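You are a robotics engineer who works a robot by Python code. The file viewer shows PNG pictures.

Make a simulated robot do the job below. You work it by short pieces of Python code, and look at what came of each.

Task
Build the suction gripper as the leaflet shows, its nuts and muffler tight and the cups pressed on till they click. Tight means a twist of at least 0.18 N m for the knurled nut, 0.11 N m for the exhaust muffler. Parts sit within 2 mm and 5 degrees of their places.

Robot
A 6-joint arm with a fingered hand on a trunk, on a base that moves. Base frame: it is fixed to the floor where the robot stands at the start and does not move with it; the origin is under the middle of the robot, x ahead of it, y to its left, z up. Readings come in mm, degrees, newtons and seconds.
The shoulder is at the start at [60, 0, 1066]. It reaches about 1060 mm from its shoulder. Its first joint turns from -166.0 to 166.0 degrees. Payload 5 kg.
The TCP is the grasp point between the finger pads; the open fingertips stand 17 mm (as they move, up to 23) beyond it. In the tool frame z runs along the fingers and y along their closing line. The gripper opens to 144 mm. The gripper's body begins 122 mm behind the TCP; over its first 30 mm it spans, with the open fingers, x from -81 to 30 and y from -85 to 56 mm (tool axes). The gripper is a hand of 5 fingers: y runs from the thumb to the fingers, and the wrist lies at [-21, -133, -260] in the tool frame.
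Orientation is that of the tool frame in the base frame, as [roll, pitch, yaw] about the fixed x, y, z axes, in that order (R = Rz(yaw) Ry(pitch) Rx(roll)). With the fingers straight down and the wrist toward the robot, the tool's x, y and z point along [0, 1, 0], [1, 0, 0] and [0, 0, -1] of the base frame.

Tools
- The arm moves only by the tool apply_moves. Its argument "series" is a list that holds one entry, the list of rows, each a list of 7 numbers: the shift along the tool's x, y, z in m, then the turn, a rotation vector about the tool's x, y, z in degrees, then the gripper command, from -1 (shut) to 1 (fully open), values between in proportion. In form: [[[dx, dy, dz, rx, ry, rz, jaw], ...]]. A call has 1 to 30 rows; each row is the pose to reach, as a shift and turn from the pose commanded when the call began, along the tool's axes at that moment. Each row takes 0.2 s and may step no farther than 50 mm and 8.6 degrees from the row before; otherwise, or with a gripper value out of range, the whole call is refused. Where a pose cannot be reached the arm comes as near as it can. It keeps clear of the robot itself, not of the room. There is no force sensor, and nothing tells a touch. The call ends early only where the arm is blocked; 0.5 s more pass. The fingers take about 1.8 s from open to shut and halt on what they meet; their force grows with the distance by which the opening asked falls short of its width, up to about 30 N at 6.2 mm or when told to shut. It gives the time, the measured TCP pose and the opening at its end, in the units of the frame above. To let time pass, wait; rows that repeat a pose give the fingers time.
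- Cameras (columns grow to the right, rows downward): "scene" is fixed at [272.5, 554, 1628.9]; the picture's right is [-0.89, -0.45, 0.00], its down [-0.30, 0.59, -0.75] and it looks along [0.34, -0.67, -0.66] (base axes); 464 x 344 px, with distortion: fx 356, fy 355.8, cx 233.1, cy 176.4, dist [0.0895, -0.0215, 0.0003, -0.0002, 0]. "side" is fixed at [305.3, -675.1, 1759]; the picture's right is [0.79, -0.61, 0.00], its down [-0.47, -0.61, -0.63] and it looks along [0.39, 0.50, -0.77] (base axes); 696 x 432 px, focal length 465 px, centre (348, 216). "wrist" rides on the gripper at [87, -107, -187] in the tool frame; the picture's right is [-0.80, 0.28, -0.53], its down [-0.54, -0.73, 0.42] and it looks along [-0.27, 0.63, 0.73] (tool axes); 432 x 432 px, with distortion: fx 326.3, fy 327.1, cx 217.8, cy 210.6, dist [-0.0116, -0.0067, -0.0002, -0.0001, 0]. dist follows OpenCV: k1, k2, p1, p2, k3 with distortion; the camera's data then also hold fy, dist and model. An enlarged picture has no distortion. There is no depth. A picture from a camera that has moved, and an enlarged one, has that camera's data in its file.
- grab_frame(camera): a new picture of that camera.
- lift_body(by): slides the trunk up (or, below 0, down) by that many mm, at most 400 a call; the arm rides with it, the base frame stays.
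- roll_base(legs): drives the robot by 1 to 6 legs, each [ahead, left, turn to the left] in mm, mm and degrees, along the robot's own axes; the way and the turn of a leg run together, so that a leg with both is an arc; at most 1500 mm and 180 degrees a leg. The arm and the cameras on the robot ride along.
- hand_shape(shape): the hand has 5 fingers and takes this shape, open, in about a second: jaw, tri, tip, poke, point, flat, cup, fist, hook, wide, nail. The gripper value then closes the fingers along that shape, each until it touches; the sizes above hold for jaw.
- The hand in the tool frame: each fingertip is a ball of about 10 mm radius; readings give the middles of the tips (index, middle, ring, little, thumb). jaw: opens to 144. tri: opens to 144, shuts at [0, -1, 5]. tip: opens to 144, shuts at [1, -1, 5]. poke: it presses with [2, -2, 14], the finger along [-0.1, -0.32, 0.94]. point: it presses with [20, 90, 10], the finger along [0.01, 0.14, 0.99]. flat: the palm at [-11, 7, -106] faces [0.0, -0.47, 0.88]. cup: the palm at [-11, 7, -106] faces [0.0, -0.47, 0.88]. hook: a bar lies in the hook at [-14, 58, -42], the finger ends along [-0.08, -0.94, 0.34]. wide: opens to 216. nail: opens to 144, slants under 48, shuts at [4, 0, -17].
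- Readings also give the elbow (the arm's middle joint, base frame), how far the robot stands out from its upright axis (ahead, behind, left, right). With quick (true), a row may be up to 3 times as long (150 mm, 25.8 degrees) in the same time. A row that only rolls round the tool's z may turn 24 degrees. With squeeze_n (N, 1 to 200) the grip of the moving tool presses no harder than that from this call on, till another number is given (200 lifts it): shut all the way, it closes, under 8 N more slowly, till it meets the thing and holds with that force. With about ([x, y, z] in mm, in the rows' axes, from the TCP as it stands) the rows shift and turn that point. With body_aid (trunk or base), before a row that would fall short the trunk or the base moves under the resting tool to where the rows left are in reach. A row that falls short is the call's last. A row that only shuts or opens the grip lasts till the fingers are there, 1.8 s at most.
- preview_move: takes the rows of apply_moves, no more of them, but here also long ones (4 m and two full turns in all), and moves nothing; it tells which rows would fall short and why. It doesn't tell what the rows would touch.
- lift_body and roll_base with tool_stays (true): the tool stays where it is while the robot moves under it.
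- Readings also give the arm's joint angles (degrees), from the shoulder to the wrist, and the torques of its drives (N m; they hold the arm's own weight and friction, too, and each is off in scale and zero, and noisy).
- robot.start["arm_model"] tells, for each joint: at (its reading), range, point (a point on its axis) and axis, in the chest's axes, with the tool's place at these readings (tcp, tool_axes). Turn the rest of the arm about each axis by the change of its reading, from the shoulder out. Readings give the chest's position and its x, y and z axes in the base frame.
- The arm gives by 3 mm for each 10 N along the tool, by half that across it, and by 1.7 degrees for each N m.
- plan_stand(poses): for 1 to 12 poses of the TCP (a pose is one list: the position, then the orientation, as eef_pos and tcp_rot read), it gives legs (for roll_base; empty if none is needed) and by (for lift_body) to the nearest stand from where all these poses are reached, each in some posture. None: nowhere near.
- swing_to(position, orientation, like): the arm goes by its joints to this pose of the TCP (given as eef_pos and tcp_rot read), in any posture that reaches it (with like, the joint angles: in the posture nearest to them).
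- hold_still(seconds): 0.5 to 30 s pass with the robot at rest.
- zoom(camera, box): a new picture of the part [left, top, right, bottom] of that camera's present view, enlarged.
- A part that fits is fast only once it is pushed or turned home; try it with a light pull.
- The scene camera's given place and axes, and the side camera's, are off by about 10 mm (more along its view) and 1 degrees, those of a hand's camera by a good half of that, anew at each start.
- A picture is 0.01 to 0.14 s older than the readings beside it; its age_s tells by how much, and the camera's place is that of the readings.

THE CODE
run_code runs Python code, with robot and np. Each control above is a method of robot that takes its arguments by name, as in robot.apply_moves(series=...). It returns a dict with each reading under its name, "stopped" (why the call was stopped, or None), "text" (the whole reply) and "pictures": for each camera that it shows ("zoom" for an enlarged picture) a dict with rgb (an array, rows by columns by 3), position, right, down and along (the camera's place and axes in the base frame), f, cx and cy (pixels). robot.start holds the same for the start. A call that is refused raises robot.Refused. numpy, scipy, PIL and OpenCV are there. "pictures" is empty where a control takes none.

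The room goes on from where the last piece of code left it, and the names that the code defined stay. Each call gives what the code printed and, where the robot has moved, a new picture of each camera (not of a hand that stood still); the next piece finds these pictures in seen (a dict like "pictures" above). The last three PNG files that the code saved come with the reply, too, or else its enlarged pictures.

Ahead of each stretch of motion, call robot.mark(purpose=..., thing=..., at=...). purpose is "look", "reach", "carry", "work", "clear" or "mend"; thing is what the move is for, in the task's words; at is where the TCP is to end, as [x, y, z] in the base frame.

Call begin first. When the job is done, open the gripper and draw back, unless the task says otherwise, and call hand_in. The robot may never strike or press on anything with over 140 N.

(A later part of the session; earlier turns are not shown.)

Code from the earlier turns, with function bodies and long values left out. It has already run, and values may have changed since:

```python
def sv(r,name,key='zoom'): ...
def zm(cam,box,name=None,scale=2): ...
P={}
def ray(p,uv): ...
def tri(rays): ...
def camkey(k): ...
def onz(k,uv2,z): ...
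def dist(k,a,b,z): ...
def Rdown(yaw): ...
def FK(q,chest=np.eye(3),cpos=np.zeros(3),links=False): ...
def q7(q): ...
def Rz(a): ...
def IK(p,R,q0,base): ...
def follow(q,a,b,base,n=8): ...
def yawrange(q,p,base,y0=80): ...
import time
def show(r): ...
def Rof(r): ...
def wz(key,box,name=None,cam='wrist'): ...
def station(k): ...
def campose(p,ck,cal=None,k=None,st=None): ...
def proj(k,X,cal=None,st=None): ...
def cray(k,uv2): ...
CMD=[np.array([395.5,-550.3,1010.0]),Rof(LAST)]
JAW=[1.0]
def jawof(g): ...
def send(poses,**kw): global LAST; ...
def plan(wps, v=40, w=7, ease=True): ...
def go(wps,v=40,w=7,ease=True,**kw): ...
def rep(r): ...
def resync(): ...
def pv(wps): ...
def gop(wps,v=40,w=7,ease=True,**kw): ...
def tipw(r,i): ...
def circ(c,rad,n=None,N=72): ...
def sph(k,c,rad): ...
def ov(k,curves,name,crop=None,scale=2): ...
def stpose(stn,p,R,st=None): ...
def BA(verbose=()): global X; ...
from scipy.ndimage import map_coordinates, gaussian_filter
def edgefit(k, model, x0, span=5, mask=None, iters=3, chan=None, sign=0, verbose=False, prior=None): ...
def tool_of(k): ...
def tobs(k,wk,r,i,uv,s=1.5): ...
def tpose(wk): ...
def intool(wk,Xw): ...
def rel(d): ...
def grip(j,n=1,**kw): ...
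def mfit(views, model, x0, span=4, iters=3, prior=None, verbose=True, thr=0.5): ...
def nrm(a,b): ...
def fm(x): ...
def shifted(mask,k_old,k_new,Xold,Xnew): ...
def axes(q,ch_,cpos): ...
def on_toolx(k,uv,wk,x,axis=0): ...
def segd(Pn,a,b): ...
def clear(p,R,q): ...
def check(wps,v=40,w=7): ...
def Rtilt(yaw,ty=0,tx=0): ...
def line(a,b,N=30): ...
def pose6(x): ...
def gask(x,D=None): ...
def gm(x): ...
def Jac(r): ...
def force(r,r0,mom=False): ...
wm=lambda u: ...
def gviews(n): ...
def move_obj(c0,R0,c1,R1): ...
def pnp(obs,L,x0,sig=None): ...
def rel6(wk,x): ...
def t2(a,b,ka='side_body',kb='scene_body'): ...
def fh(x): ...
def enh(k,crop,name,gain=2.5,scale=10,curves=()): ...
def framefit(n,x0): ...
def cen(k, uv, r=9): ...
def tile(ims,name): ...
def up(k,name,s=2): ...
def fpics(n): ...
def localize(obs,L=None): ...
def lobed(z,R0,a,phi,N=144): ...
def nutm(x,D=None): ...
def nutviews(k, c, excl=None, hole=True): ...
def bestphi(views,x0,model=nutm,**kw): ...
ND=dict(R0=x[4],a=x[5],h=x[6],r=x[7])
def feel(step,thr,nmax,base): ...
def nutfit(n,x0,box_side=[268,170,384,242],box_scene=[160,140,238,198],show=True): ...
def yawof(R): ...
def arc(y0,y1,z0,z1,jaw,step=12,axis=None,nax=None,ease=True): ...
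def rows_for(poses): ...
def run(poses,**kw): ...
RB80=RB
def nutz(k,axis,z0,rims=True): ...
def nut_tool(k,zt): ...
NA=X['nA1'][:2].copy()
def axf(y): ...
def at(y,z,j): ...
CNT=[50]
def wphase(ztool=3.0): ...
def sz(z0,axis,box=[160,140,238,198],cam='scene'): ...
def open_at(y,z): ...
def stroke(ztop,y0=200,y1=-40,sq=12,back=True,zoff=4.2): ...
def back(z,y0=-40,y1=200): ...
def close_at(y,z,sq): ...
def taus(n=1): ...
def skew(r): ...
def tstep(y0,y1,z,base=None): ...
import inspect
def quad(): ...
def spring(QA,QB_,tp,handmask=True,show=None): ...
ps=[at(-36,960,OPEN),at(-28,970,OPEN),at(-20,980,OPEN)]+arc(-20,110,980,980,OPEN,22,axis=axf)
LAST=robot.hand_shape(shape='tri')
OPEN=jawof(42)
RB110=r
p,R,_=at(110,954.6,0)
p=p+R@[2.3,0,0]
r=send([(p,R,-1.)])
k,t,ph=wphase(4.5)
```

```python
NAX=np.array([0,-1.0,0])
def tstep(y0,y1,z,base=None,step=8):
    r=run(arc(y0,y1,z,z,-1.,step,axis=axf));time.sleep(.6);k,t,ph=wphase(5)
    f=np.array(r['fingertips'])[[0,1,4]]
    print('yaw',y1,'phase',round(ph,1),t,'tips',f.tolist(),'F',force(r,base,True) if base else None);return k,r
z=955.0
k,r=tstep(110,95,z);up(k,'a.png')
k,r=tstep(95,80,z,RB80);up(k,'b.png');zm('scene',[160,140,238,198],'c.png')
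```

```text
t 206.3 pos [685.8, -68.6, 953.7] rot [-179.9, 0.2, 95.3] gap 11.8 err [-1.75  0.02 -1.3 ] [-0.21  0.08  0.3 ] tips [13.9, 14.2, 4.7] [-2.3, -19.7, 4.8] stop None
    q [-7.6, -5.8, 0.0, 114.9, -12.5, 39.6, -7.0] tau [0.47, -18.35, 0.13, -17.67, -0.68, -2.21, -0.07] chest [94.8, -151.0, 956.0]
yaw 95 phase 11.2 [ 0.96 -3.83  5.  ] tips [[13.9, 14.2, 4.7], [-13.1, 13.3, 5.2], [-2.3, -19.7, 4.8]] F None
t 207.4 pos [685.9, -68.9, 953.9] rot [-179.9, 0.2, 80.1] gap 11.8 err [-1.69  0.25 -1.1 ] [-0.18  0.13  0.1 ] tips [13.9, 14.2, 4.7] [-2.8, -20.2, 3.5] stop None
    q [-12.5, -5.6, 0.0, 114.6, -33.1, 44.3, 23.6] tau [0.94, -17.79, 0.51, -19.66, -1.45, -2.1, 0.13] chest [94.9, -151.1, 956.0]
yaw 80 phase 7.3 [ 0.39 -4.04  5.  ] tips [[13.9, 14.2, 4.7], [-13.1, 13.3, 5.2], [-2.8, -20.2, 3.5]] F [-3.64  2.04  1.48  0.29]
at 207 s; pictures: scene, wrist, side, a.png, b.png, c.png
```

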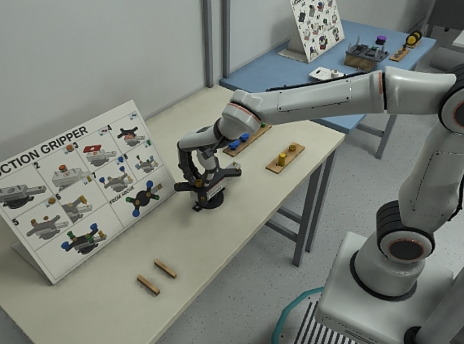

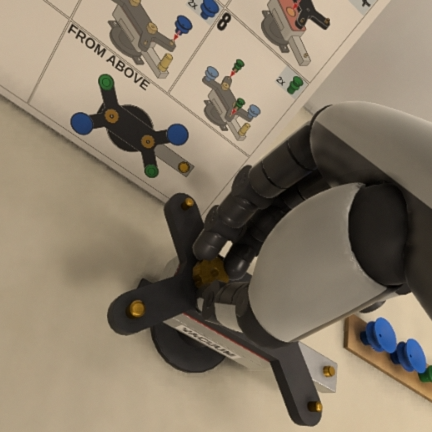

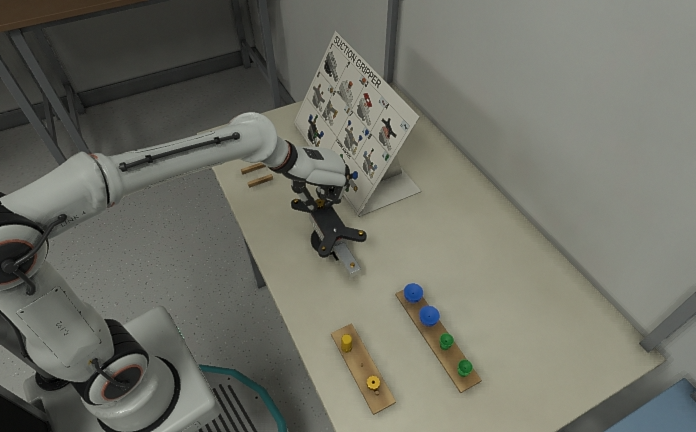

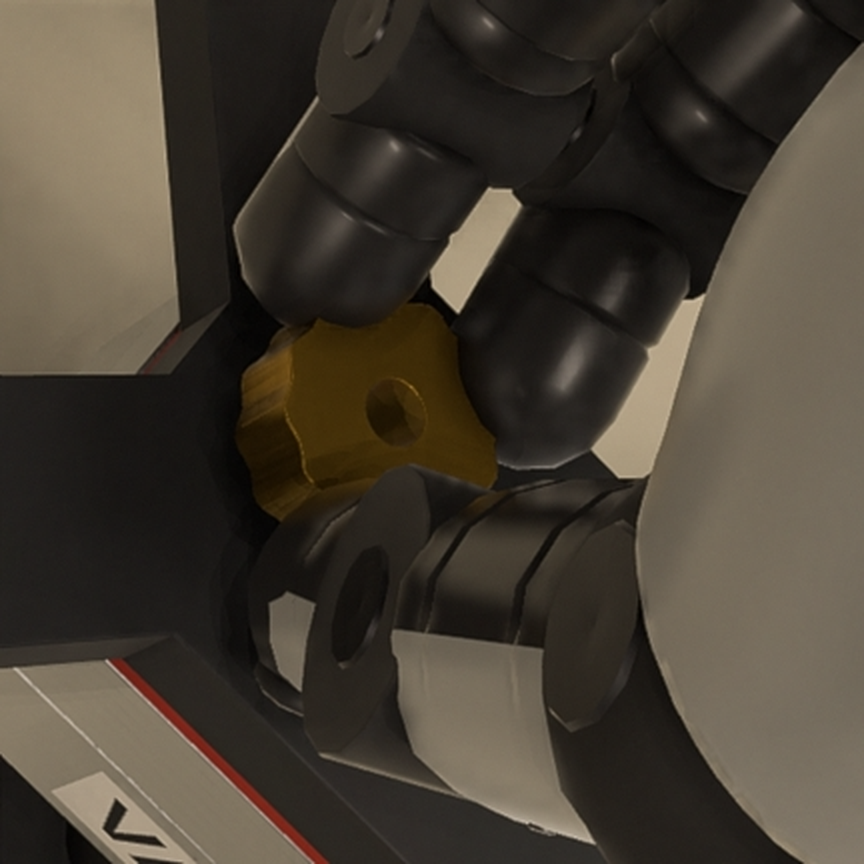

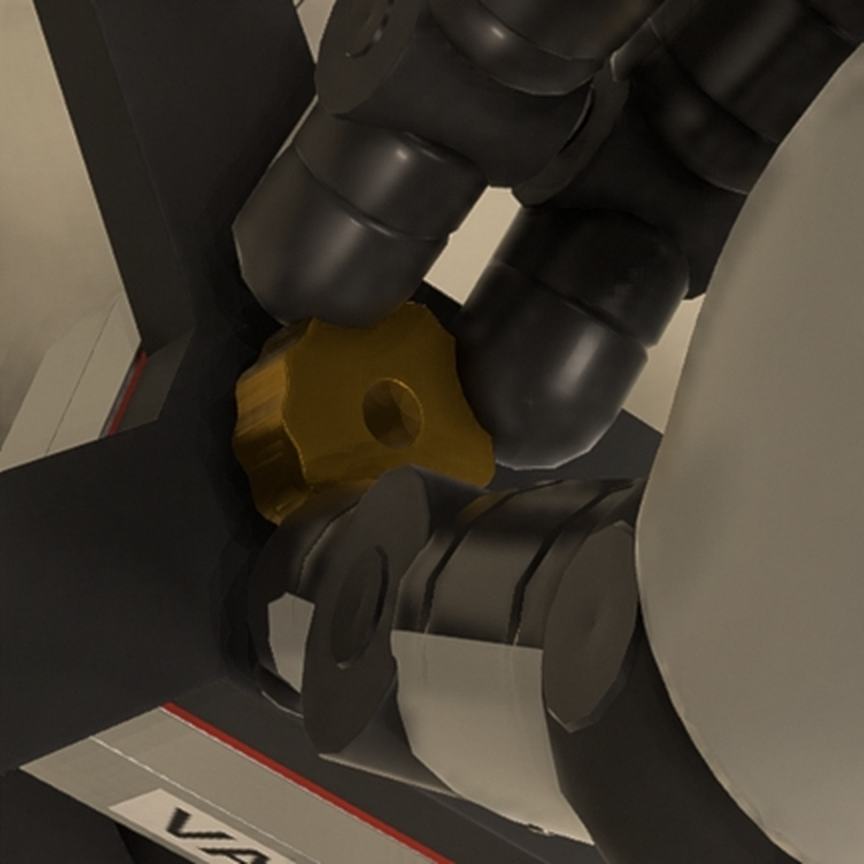

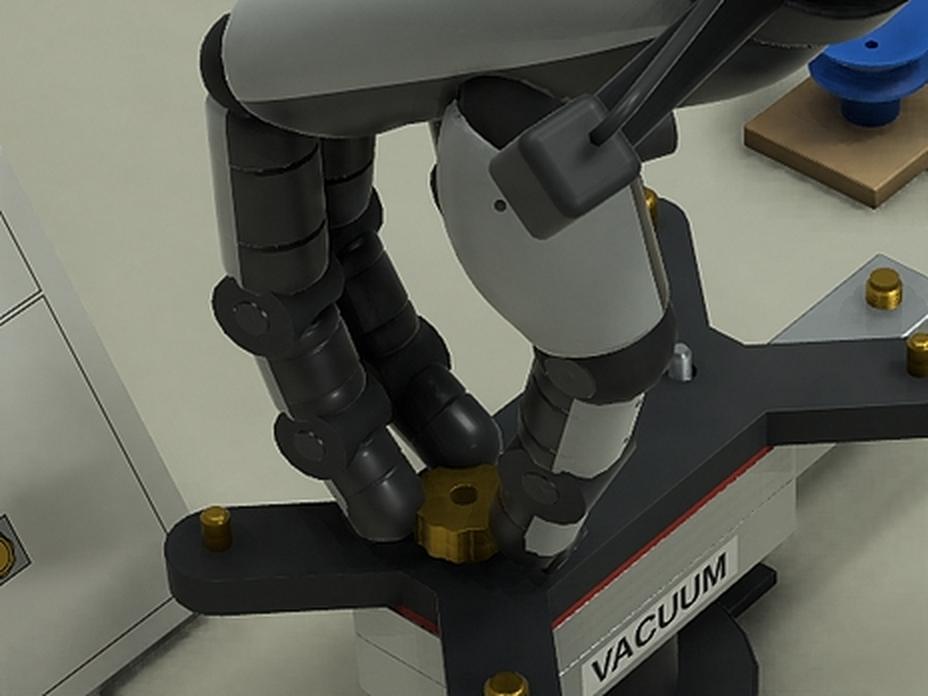

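```python
def wph(k,ztool=5):
    p,R=tpose(k);img=gaussian_filter(P[k]['rgb'].astype(float),(1,1,0));g=np.linalg.norm(np.stack(np.gradient(img,axis=(0,1)),-1).reshape(*img.shape[:2],-1),axis=2)
    yel=((img[...,0]-img[...,2])/(img.sum(2)+20)>.25).astype(float);best=None
    for dx in np.arange(-5,5.1,.4):
        for dy in np.arange(-6,5.1,.4):
            c=p+R@np.array([dx,dy,ztool]);u=proj(k,circ(c,ND['r'],N=24));uo=proj(k,circ(c,ND['r']+1.5,N=24))
            sc=(np.minimum(map_coordinates(g,[u[:,1]-.5,u[:,0]-.5],order=1),4)*map_coordinates(yel,[uo[:,1],uo[:,0]],order=1)).sum()
            if best is None or sc>best[0]:best=(sc,c)
    c0=best[1];uc=proj(k,c0)*2;ex=lambda u:(u[:,0]<uc[0]-70)&(u[:,1]>uc[1]-70)&(u[:,1]<uc[1]+85)
    vs=[(k,0,None),(k,1,ex),(k,2,lambda u:ex(u)&(u[:,0]<uc[0]-125))]
    x0=bestphi(vs,[*c0,0,0,0])
    x=mfit(vs,lambda x:nutm([x[0],x[1],c0[2],0,0,x[2]]),[c0[0],c0[1],x0[5]],span=4,thr=.15,iters=4,verbose=False)
    return intool(k,[x[0],x[1],c0[2]]),x[2]%30
for k in ['w84_f','w85_f','w86_f','w87_f','w89_f','w91_f','w92_f','w93_f','w94_f']: print(k,wph(k))
def wphase(ztool=5):
    CNT[0]+=1;k='w%d_f'%CNT[0];wz(k,[160,215,280,335]);return (k,*wph(k,ztool))
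```

```text
w84_f (array([-0.31, -1.53,  5.  ]), np.float64(12.452791728757289))
w85_f (array([-0.7 , -1.35,  5.  ]), np.float64(17.233600273640736))
w86_f (array([ 1.85, -0.88,  5.  ]), np.float64(4.558730926534215))
w87_f (array([ 4.11, -2.33,  5.  ]), np.float64(5.198511954270337))
w89_f (array([-0.72, -2.07,  5.  ]), np.float64(5.526061531307209))
w91_f (array([2.2 , 0.63, 5.  ]), np.float64(5.269504453059094))
w92_f (array([ 1.23, -1.33,  5.  ]), np.float64(5.345842828006093))
w93_f (array([ 0.24, -0.48,  5.  ]), np.float64(4.5974848061542675))
w94_f (array([ 0.54, -0.81,  5.  ]), np.float64(22.447840660996796))
at 207 s; pictures: none, as the robot has not moved
```

```python
k,r=tstep(80,65,z);up(k,'a.png');r65=r
k,r=tstep(65,50,z);up(k,'b.png');r50=r
```

```text
t 208.4 pos [686.2, -68.5, 954.6] rot [179.9, 0.0, 65.5] gap 11.4 err [-1.09  0.87 -0.4 ] [-0.04 -0.09  0.5 ] tips [12.9, 13.7, 5.5] [-3.9, -18.6, 3.9] stop None
    q [-17.0, -3.8, 0.0, 112.8, -47.8, 54.1, 45.0] tau [0.96, -19.42, 0.32, -18.6, -2.17, -1.16, 0.12] chest [95.9, -151.4, 955.2]
yaw 65 phase 9.6 [ 0.94 -0.93  5.  ] tips [[12.9, 13.7, 5.5], [-13.1, 13.3, 5.2], [-3.9, -18.6, 3.9]] F None
t 209.5 pos [684.5, -71.5, 956.2] rot [179.8, 0.0, 50.2] gap 10.3 err [-2.42 -1.95  1.2 ] [-0.13 -0.15  0.2 ] tips [14.2, 14.8, 5.6] [-2.0, -20.7, 3.8] stop None
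    q [-20.3, -0.2, 0.0, 108.9, -56.8, 67.0, 58.8] tau [-0.73, -19.47, 0.26, -18.32, -1.95, -2.0, 0.52] chest [95.4, -151.9, 955.3]
yaw 50 phase 7.7 [ 4.26 -2.35  5.  ] tips [[14.2, 14.8, 5.6], [-13.0, 10.9, 5.2], [-2.0, -20.7, 3.8]] F None
at 209 s; pictures: scene, wrist, side, a.png, b.png
```

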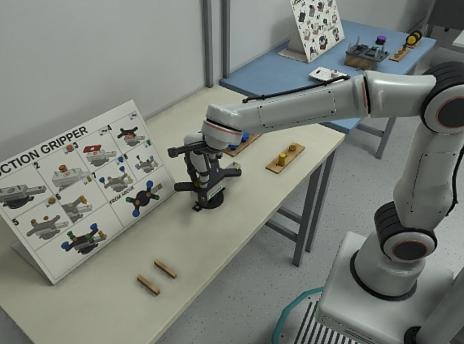

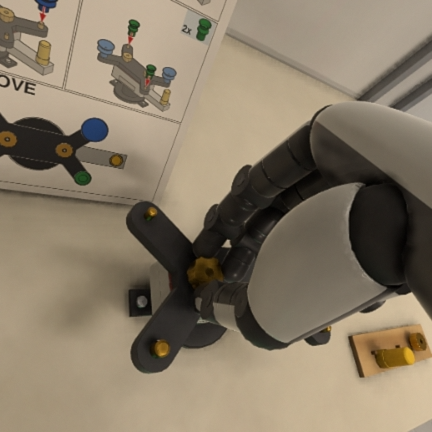

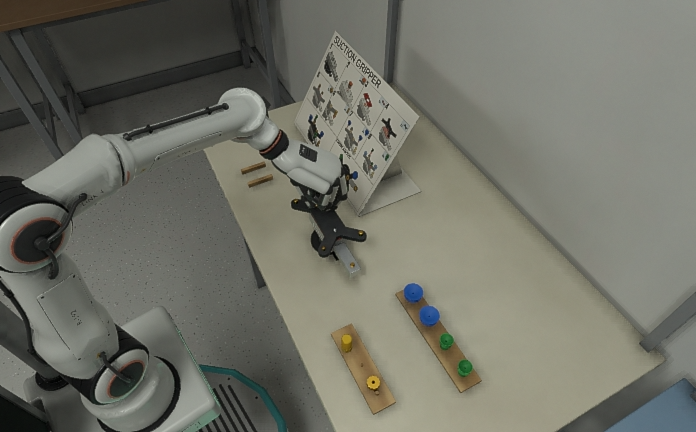

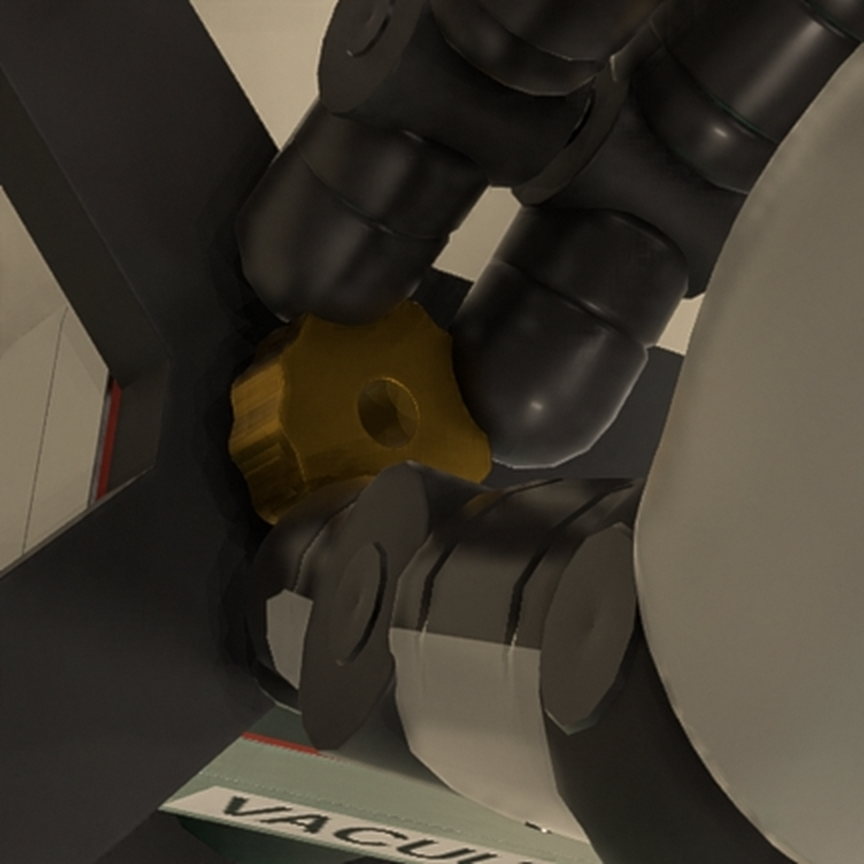

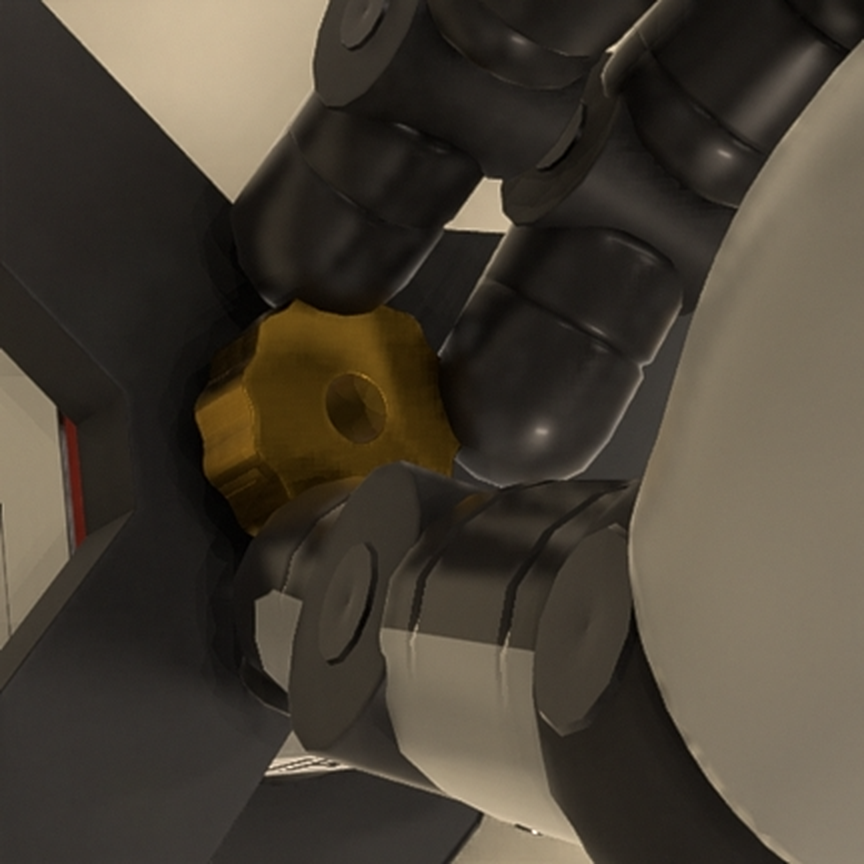

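```python
SPR=[]
def release_meas(axis):
    rh=LAST;Q0=quad();tp=(np.array(LAST['eef_pos']),Rof(LAST))
    ro=send([(CMD[0].copy(),CMD[1].copy(),OPEN)]);time.sleep(1);rep(ro)
    s=spring(Q0,quad(),tp);F=force(rh,ro,True);d=(np.array(rh['eef_pos'])[:2]-axis[:2])/1000
    print('dtau',(np.array(rh['joint torques'])-ro['joint torques']).round(2),'dq',(np.array(rh['joint angles'])-ro['joint angles']).round(2))
    print('F,Mz',F,'about axis',round(F[3]+d[0]*F[1]-d[1]*F[0],3));SPR.append((rh,ro,s));return ro
ro=release_meas(NA)
k,t,ph=wphase(5);print(t,ph);up(k,'a.png');zt,ks=sz(947.8,NA);print(zt);up(ks,'b.png')
print(Jac(ro).round(3))
```

```text
t 211.2 pos [687.1, -70.5, 954.0] rot [179.8, 0.1, 50.0] gap 43.1 err [ 0.18 -0.95 -1.  ] [-0.21 -0.09  0.  ] tips [12.7, 31.3, 5.3] [-0.1, -32.9, 3.8] stop None
    q [-20.4, 0.0, 0.0, 108.8, -56.9, 67.1, 59.1] tau [-0.46, -21.09, 0.69, -17.28, -2.14, -1.09, -0.04] chest [96.0, -151.6, 955.2]
shift [ 1.63  1.49 -0.94] turn [ 0.03 -0.07 -0.13] sd [0.03 0.03 0.06 0.02 0.02 0.01] n 170 inl 148
dtau [-0.27  1.62 -0.43 -1.04  0.19 -0.91  0.56] dq [ 0.1 -0.2  0.   0.1  0.1 -0.1 -0.3]
F,Mz [-6.17 -2.22  2.89  0.33] about axis 0.311
[ 1.67 -2.01  5.  ] 8.818534388431422
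948.505450901298
[[ 0.08 -0.53  0.   -0.   -0.   -1.  ]
 [-0.   -0.   -0.53 -0.34  0.94 -0.  ]
 [-0.33 -0.12 -0.49 -0.34  0.94 -0.  ]
 [-0.11  0.19 -0.1   0.89  0.32 -0.32]
 [-0.2  -0.08 -0.07  0.06  0.53 -0.85]
 [ 0.05  0.03  0.01  0.46 -0.39 -0.8 ]]
at 211 s; pictures: scene, wrist, side, a.png, b.png
```

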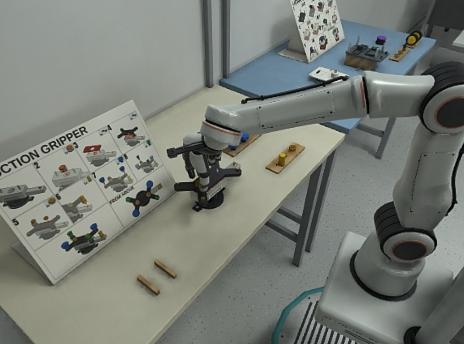

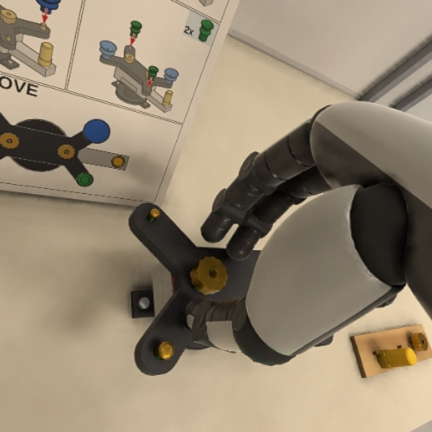

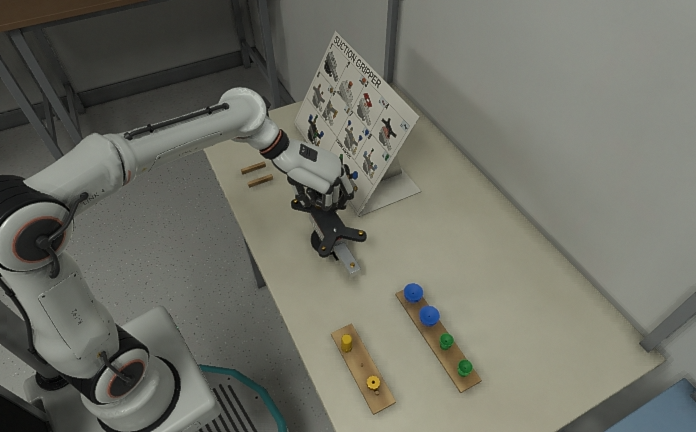

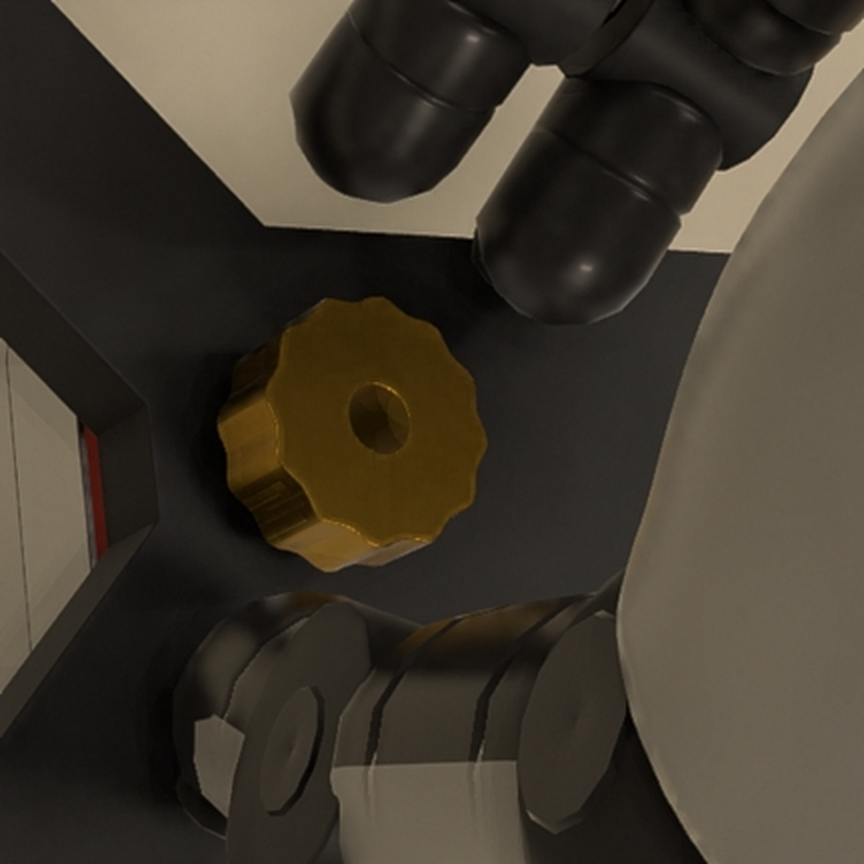

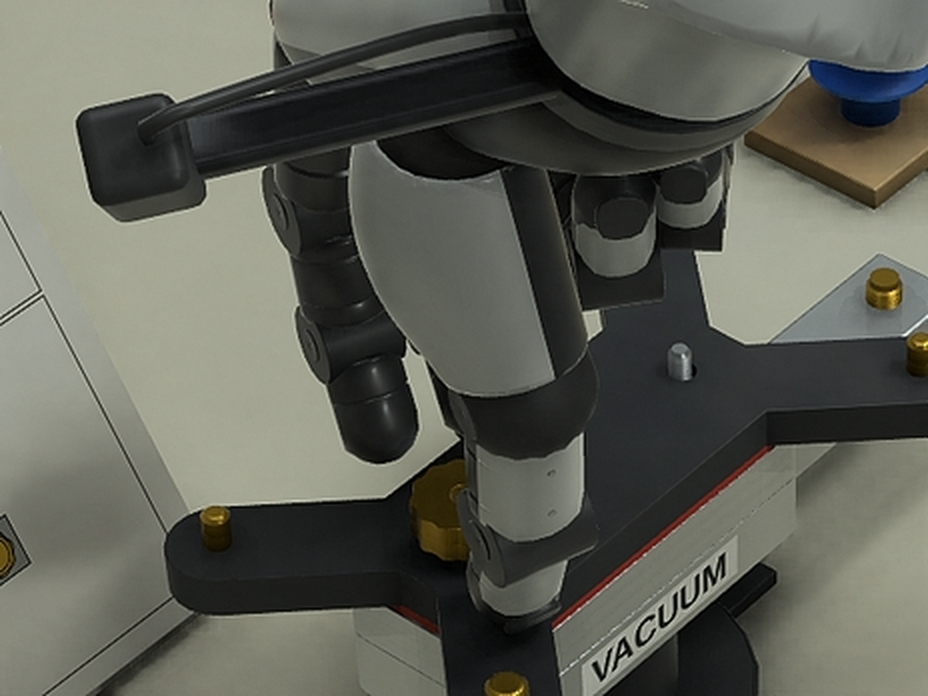

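```python
RB50=ro
NAX=np.array([-4.5,-1.5,0]);z=954.6
r=send([at(50,z,OPEN),at(50,z,-1.)],squeeze_n=30);r=send([at(50,z,-1.)]);time.sleep(.6);rep(r);print(r['fingertips'],force(r,RB50,True))
k,t,ph=wphase(5);print(t,ph);up(k,'a.png')
k,r=tstep(50,35,z);up(k,'b.png');r35=r
```

```text
t 213.6 pos [690.2, -66.6, 953.7] rot [179.9, 0.1, 50.1] gap 12.8 err [ 0.   -0.18 -0.9 ] [-0.14 -0.01  0.1 ] tips [12.1, 9.0, 5.0] [0.2, -22.9, 3.9] stop None
    q [-20.7, 0.8, 0.0, 107.9, -57.0, 67.3, 59.2] tau [0.68, -21.19, 0.19, -16.93, -2.34, -0.57, -0.19] chest [96.1, -151.4, 955.2]
[[12.1, 9.0, 5.0], [-13.6, 14.4, 5.1], [-35.2, -9.1, -88.4], [-51.2, -9.4, -96.4], [0.2, -22.9, 3.9]] [ 1.93  2.06 -0.56 -0.  ]
[-4.45 -2.54  5.  ] 8.150642638988014
t 214.6 pos [691.4, -66.5, 953.9] rot [179.6, 0.1, 35.3] gap 12.3 err [ 0.92  1.02 -0.7 ] [-0.38 -0.15  0.3 ] tips [12.3, 7.0, 4.4] [-1.5, -21.9, 3.1] stop None
    q [-23.0, 5.8, 0.0, 102.3, -62.7, 80.5, 68.4] tau [1.91, -23.82, 0.35, -14.18, -3.02, 0.92, -0.21] chest [96.3, -150.4, 955.5]
yaw 35 phase 12.4 [-4.96  3.16  5.  ] tips [[12.3, 7.0, 4.4], [-12.6, 15.3, 5.4], [-1.5, -21.9, 3.1]] F None
at 215 s; pictures: scene, wrist, side, a.png, b.png
```

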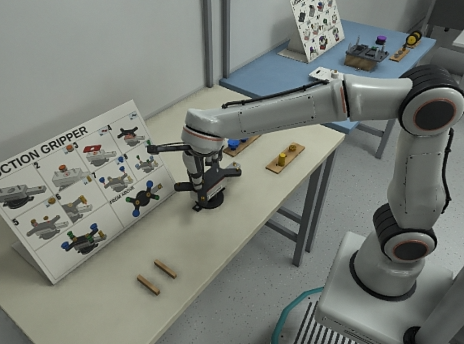

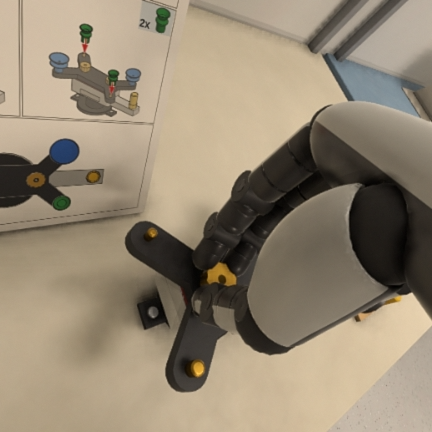

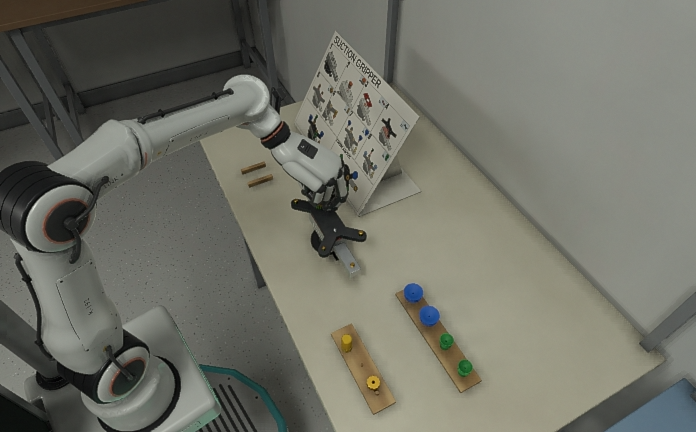

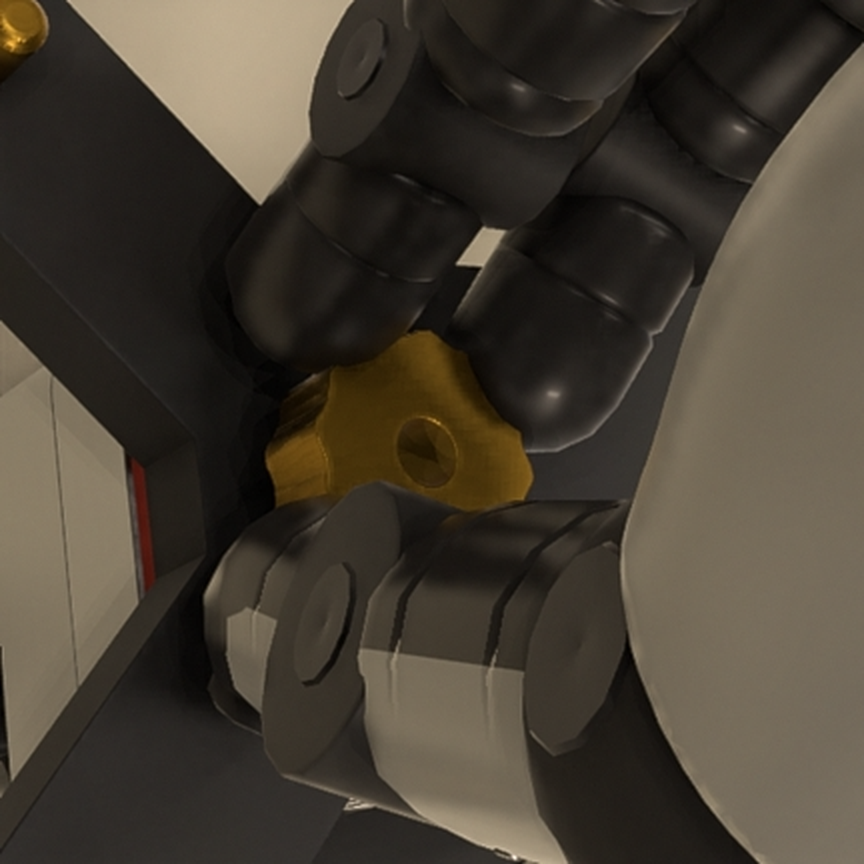

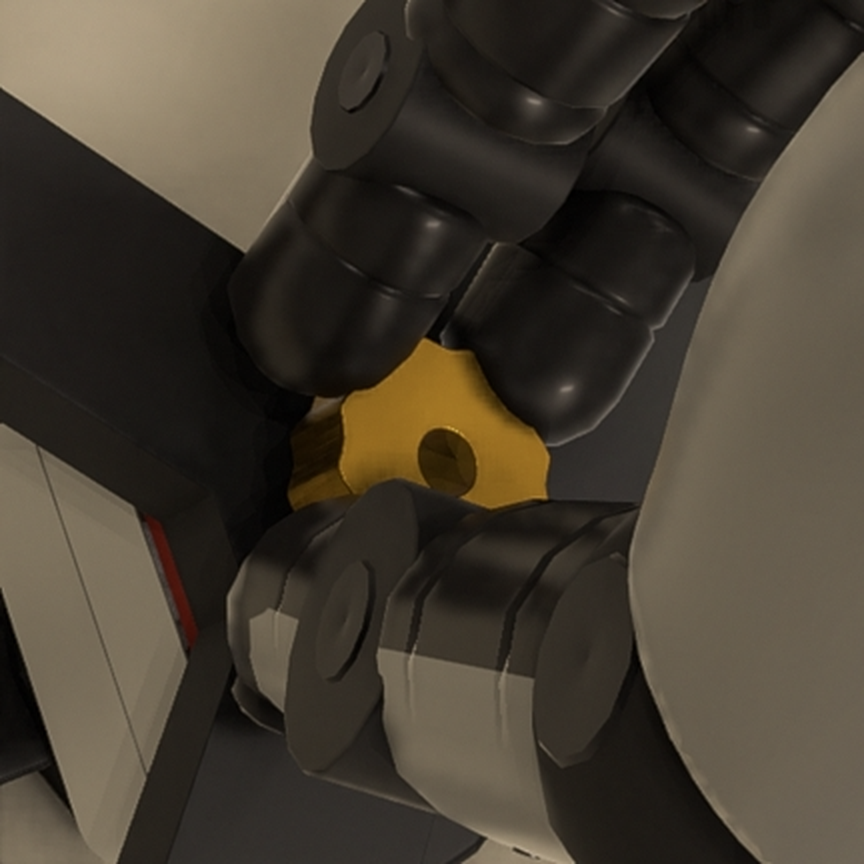

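```python
src=inspect.getsource(wph).replace("np.arange(-5,5.1,.4)","np.arange(-10,6.1,.4)").replace("(u[:,1]>uc[1]-70)&(u[:,1]<uc[1]+85)","(u[:,1]>uc[1]-55)&(u[:,1]<min(uc[1]+85,492))")
exec(src)
for kk in ['w%d_f'%CNT[0],'w%d_f'%(CNT[0]-1)]:
    t,ph=wph(kk);print(kk,t,ph)
p,R=tpose(k);t,ph=wph(k);ov(k,nutm([*(p+R@t),0,0,ph]),'a.png')
```

```text
w100_f [-6.87 -2.07  5.  ] 8.157324948424087
w99_f [-4.44 -2.53  5.  ] 8.145842881109377
at 215 s; pictures: a.png
```

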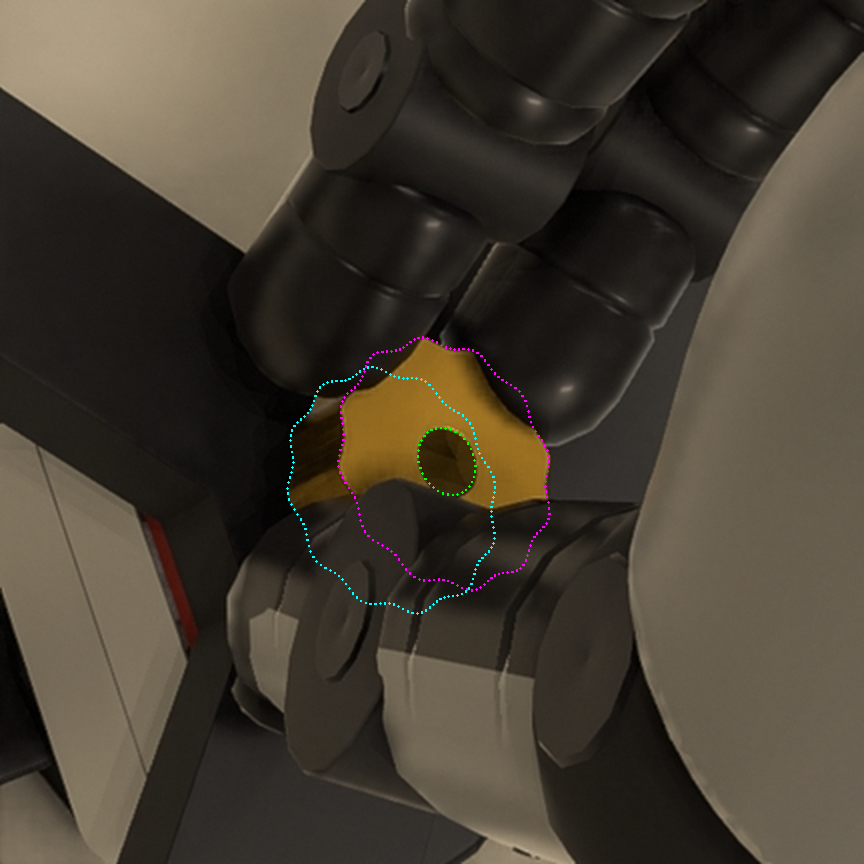

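```python
k,r=tstep(35,20,z);up(k,'a.png');r20=r;print(force(r,r35,True))
```

```text
t 215.7 pos [691.3, -67.2, 953.5] rot [179.8, 0.0, 20.5] gap 12.8 err [ 0.85  1.5  -1.1 ] [-0.19 -0.07  0.5 ] tips [11.3, 6.7, 4.1] [-3.7, -22.1, 2.8] stop None
    q [-23.7, 10.9, 0.0, 95.9, -66.0, 93.5, 74.5] tau [2.21, -23.64, 0.37, -14.23, -2.89, 0.47, -0.12] chest [95.9, -150.6, 955.6]
yaw 20 phase 7.7 [-5.92 -1.12  5.  ] tips [[11.3, 6.7, 4.1], [-14.1, 16.0, 6.2], [-3.7, -22.1, 2.8]] F None
[-1.94 -0.59  1.27  0.01]
at 216 s; pictures: scene, wrist, side, a.png
```

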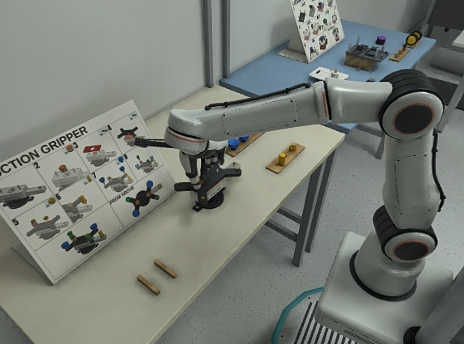

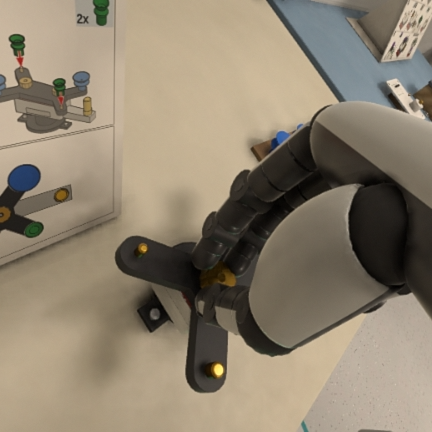

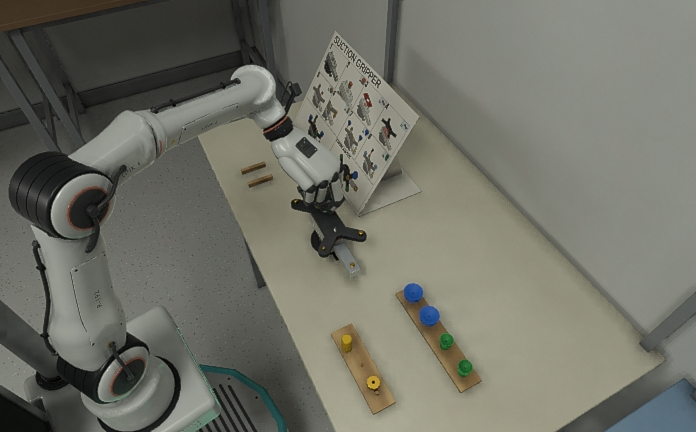

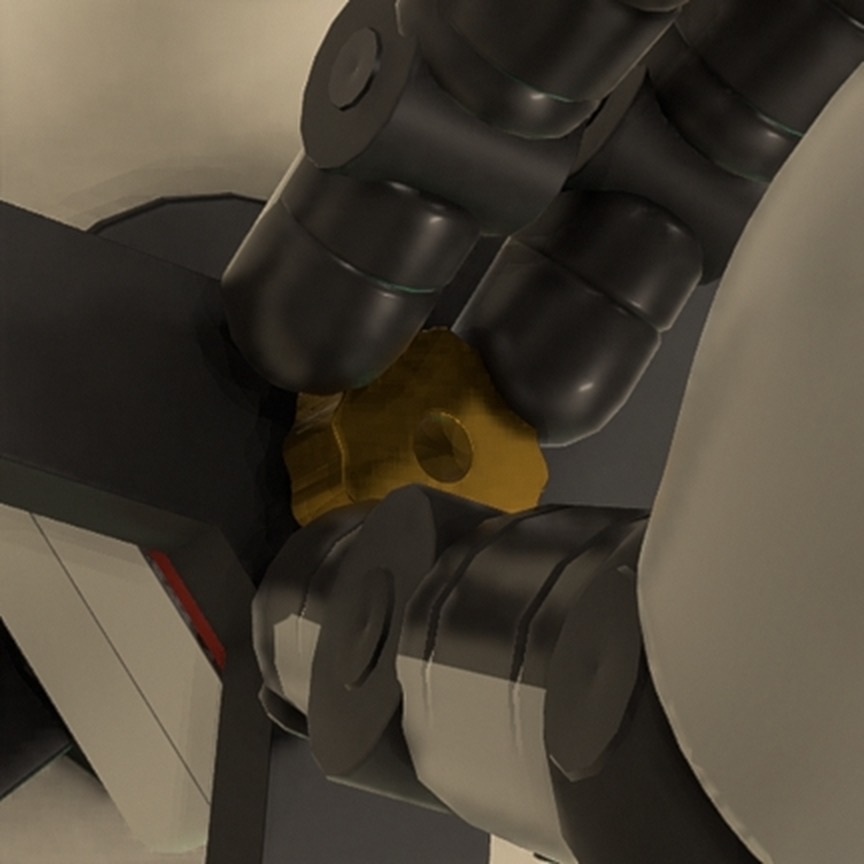

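```python
k,r=tstep(20,5,z);up(k,'a.png');r5=r;print(force(r,r20,True))
```

```text
t 216.8 pos [693.8, -71.8, 957.3] rot [179.6, -0.6, 5.3] gap 10.0 err [ 3.7  -1.91  2.7 ] [-0.34 -0.63  0.3 ] tips [10.0, -0.7, 1.7] [10.2, -11.7, -0.6] stop None
    q [-23.4, 16.2, 0.0, 88.6, -69.5, 106.8, 79.3] tau [-1.49, -21.51, 0.61, -9.2, 0.83, 2.35, -0.79] chest [96.4, -151.4, 956.3]
yaw 5 phase 16.3 [-9.46 -6.32  5.  ] tips [[10.0, -0.7, 1.7], [-14.1, 13.2, 4.9], [10.2, -11.7, -0.6]] F None
[ 8.51 -6.84  6.82 -0.07]
at 217 s; pictures: scene, wrist, side, a.png
```

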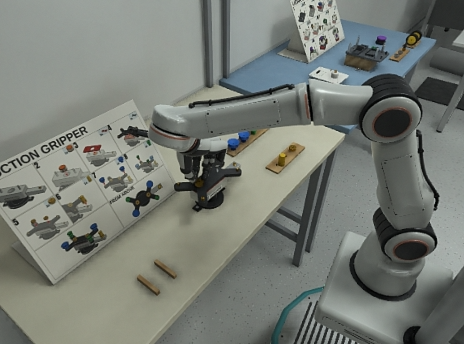

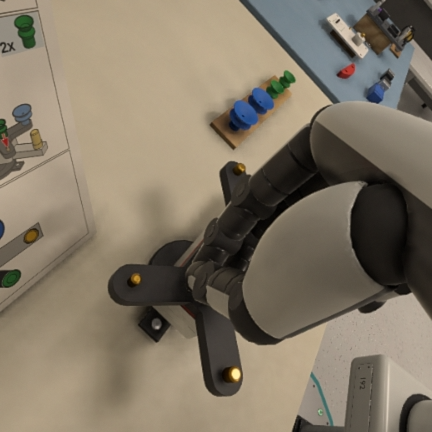

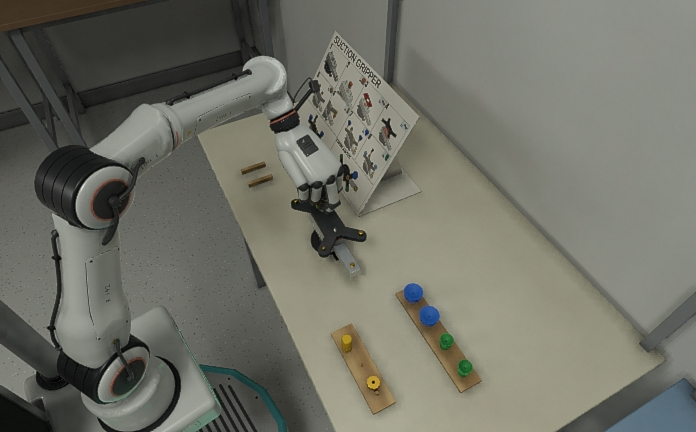

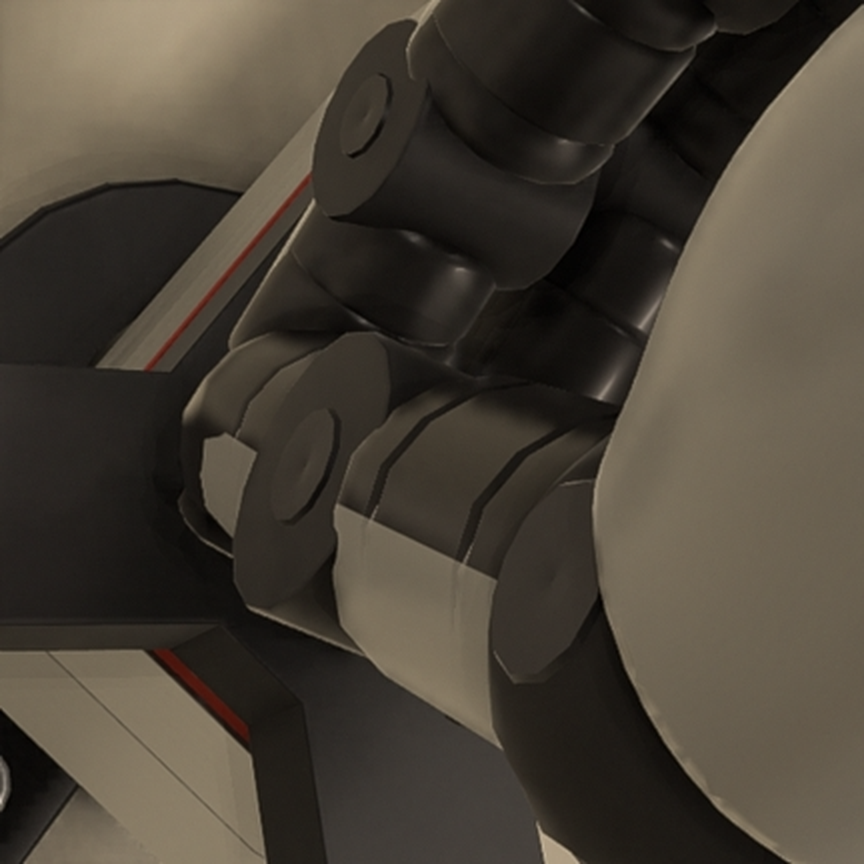

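```python
ro=release_meas(NA)
k,t,ph=wphase(5);print(t,ph);up(k,'a.png');zt,ks=sz(947.8,NA);print(zt);up(ks,'b.png')
for nm,rr in (('35',r35),('20',r20),('5',r5)): print(nm,rr['joint torques'])
```

```text
t 218.5 pos [689.9, -69.4, 953.4] rot [179.9, 0.1, 4.9] gap 45.1 err [-0.2   0.49 -1.2 ] [-0.11  0.09 -0.1 ] tips [12.1, 30.6, 6.1] [1.5, -32.9, 4.1] stop None
    q [-23.4, 16.4, 0.0, 88.8, -69.1, 107.2, 79.2] tau [-0.06, -25.97, 0.45, -15.66, -2.43, -0.27, -0.04] chest [96.8, -149.7, 955.5]
shift [-4.29  1.81 -4.07] turn [ 0.27  0.7  -0.44] sd [0.02 0.03 0.04 0.01 0.01 0.  ] n 192 inl 149
dtau [-1.43  4.46  0.16  6.46  3.26  2.62 -0.75] dq [ 0.  -0.2  0.  -0.2 -0.4 -0.4  0.1]
F,Mz [10.85 -2.18  9.24 -0.03] about axis -0.009
[-3.37 -2.35  5.  ] 7.619168969729366
948.0450145399034
35 [1.91, -23.82, 0.35, -14.18, -3.02, 0.92, -0.21]
20 [2.21, -23.64, 0.37, -14.23, -2.89, 0.47, -0.12]
5 [-1.49, -21.51, 0.61, -9.2, 0.83, 2.35, -0.79]
at 218 s; pictures: scene, wrist, side, a.png, b.png
```

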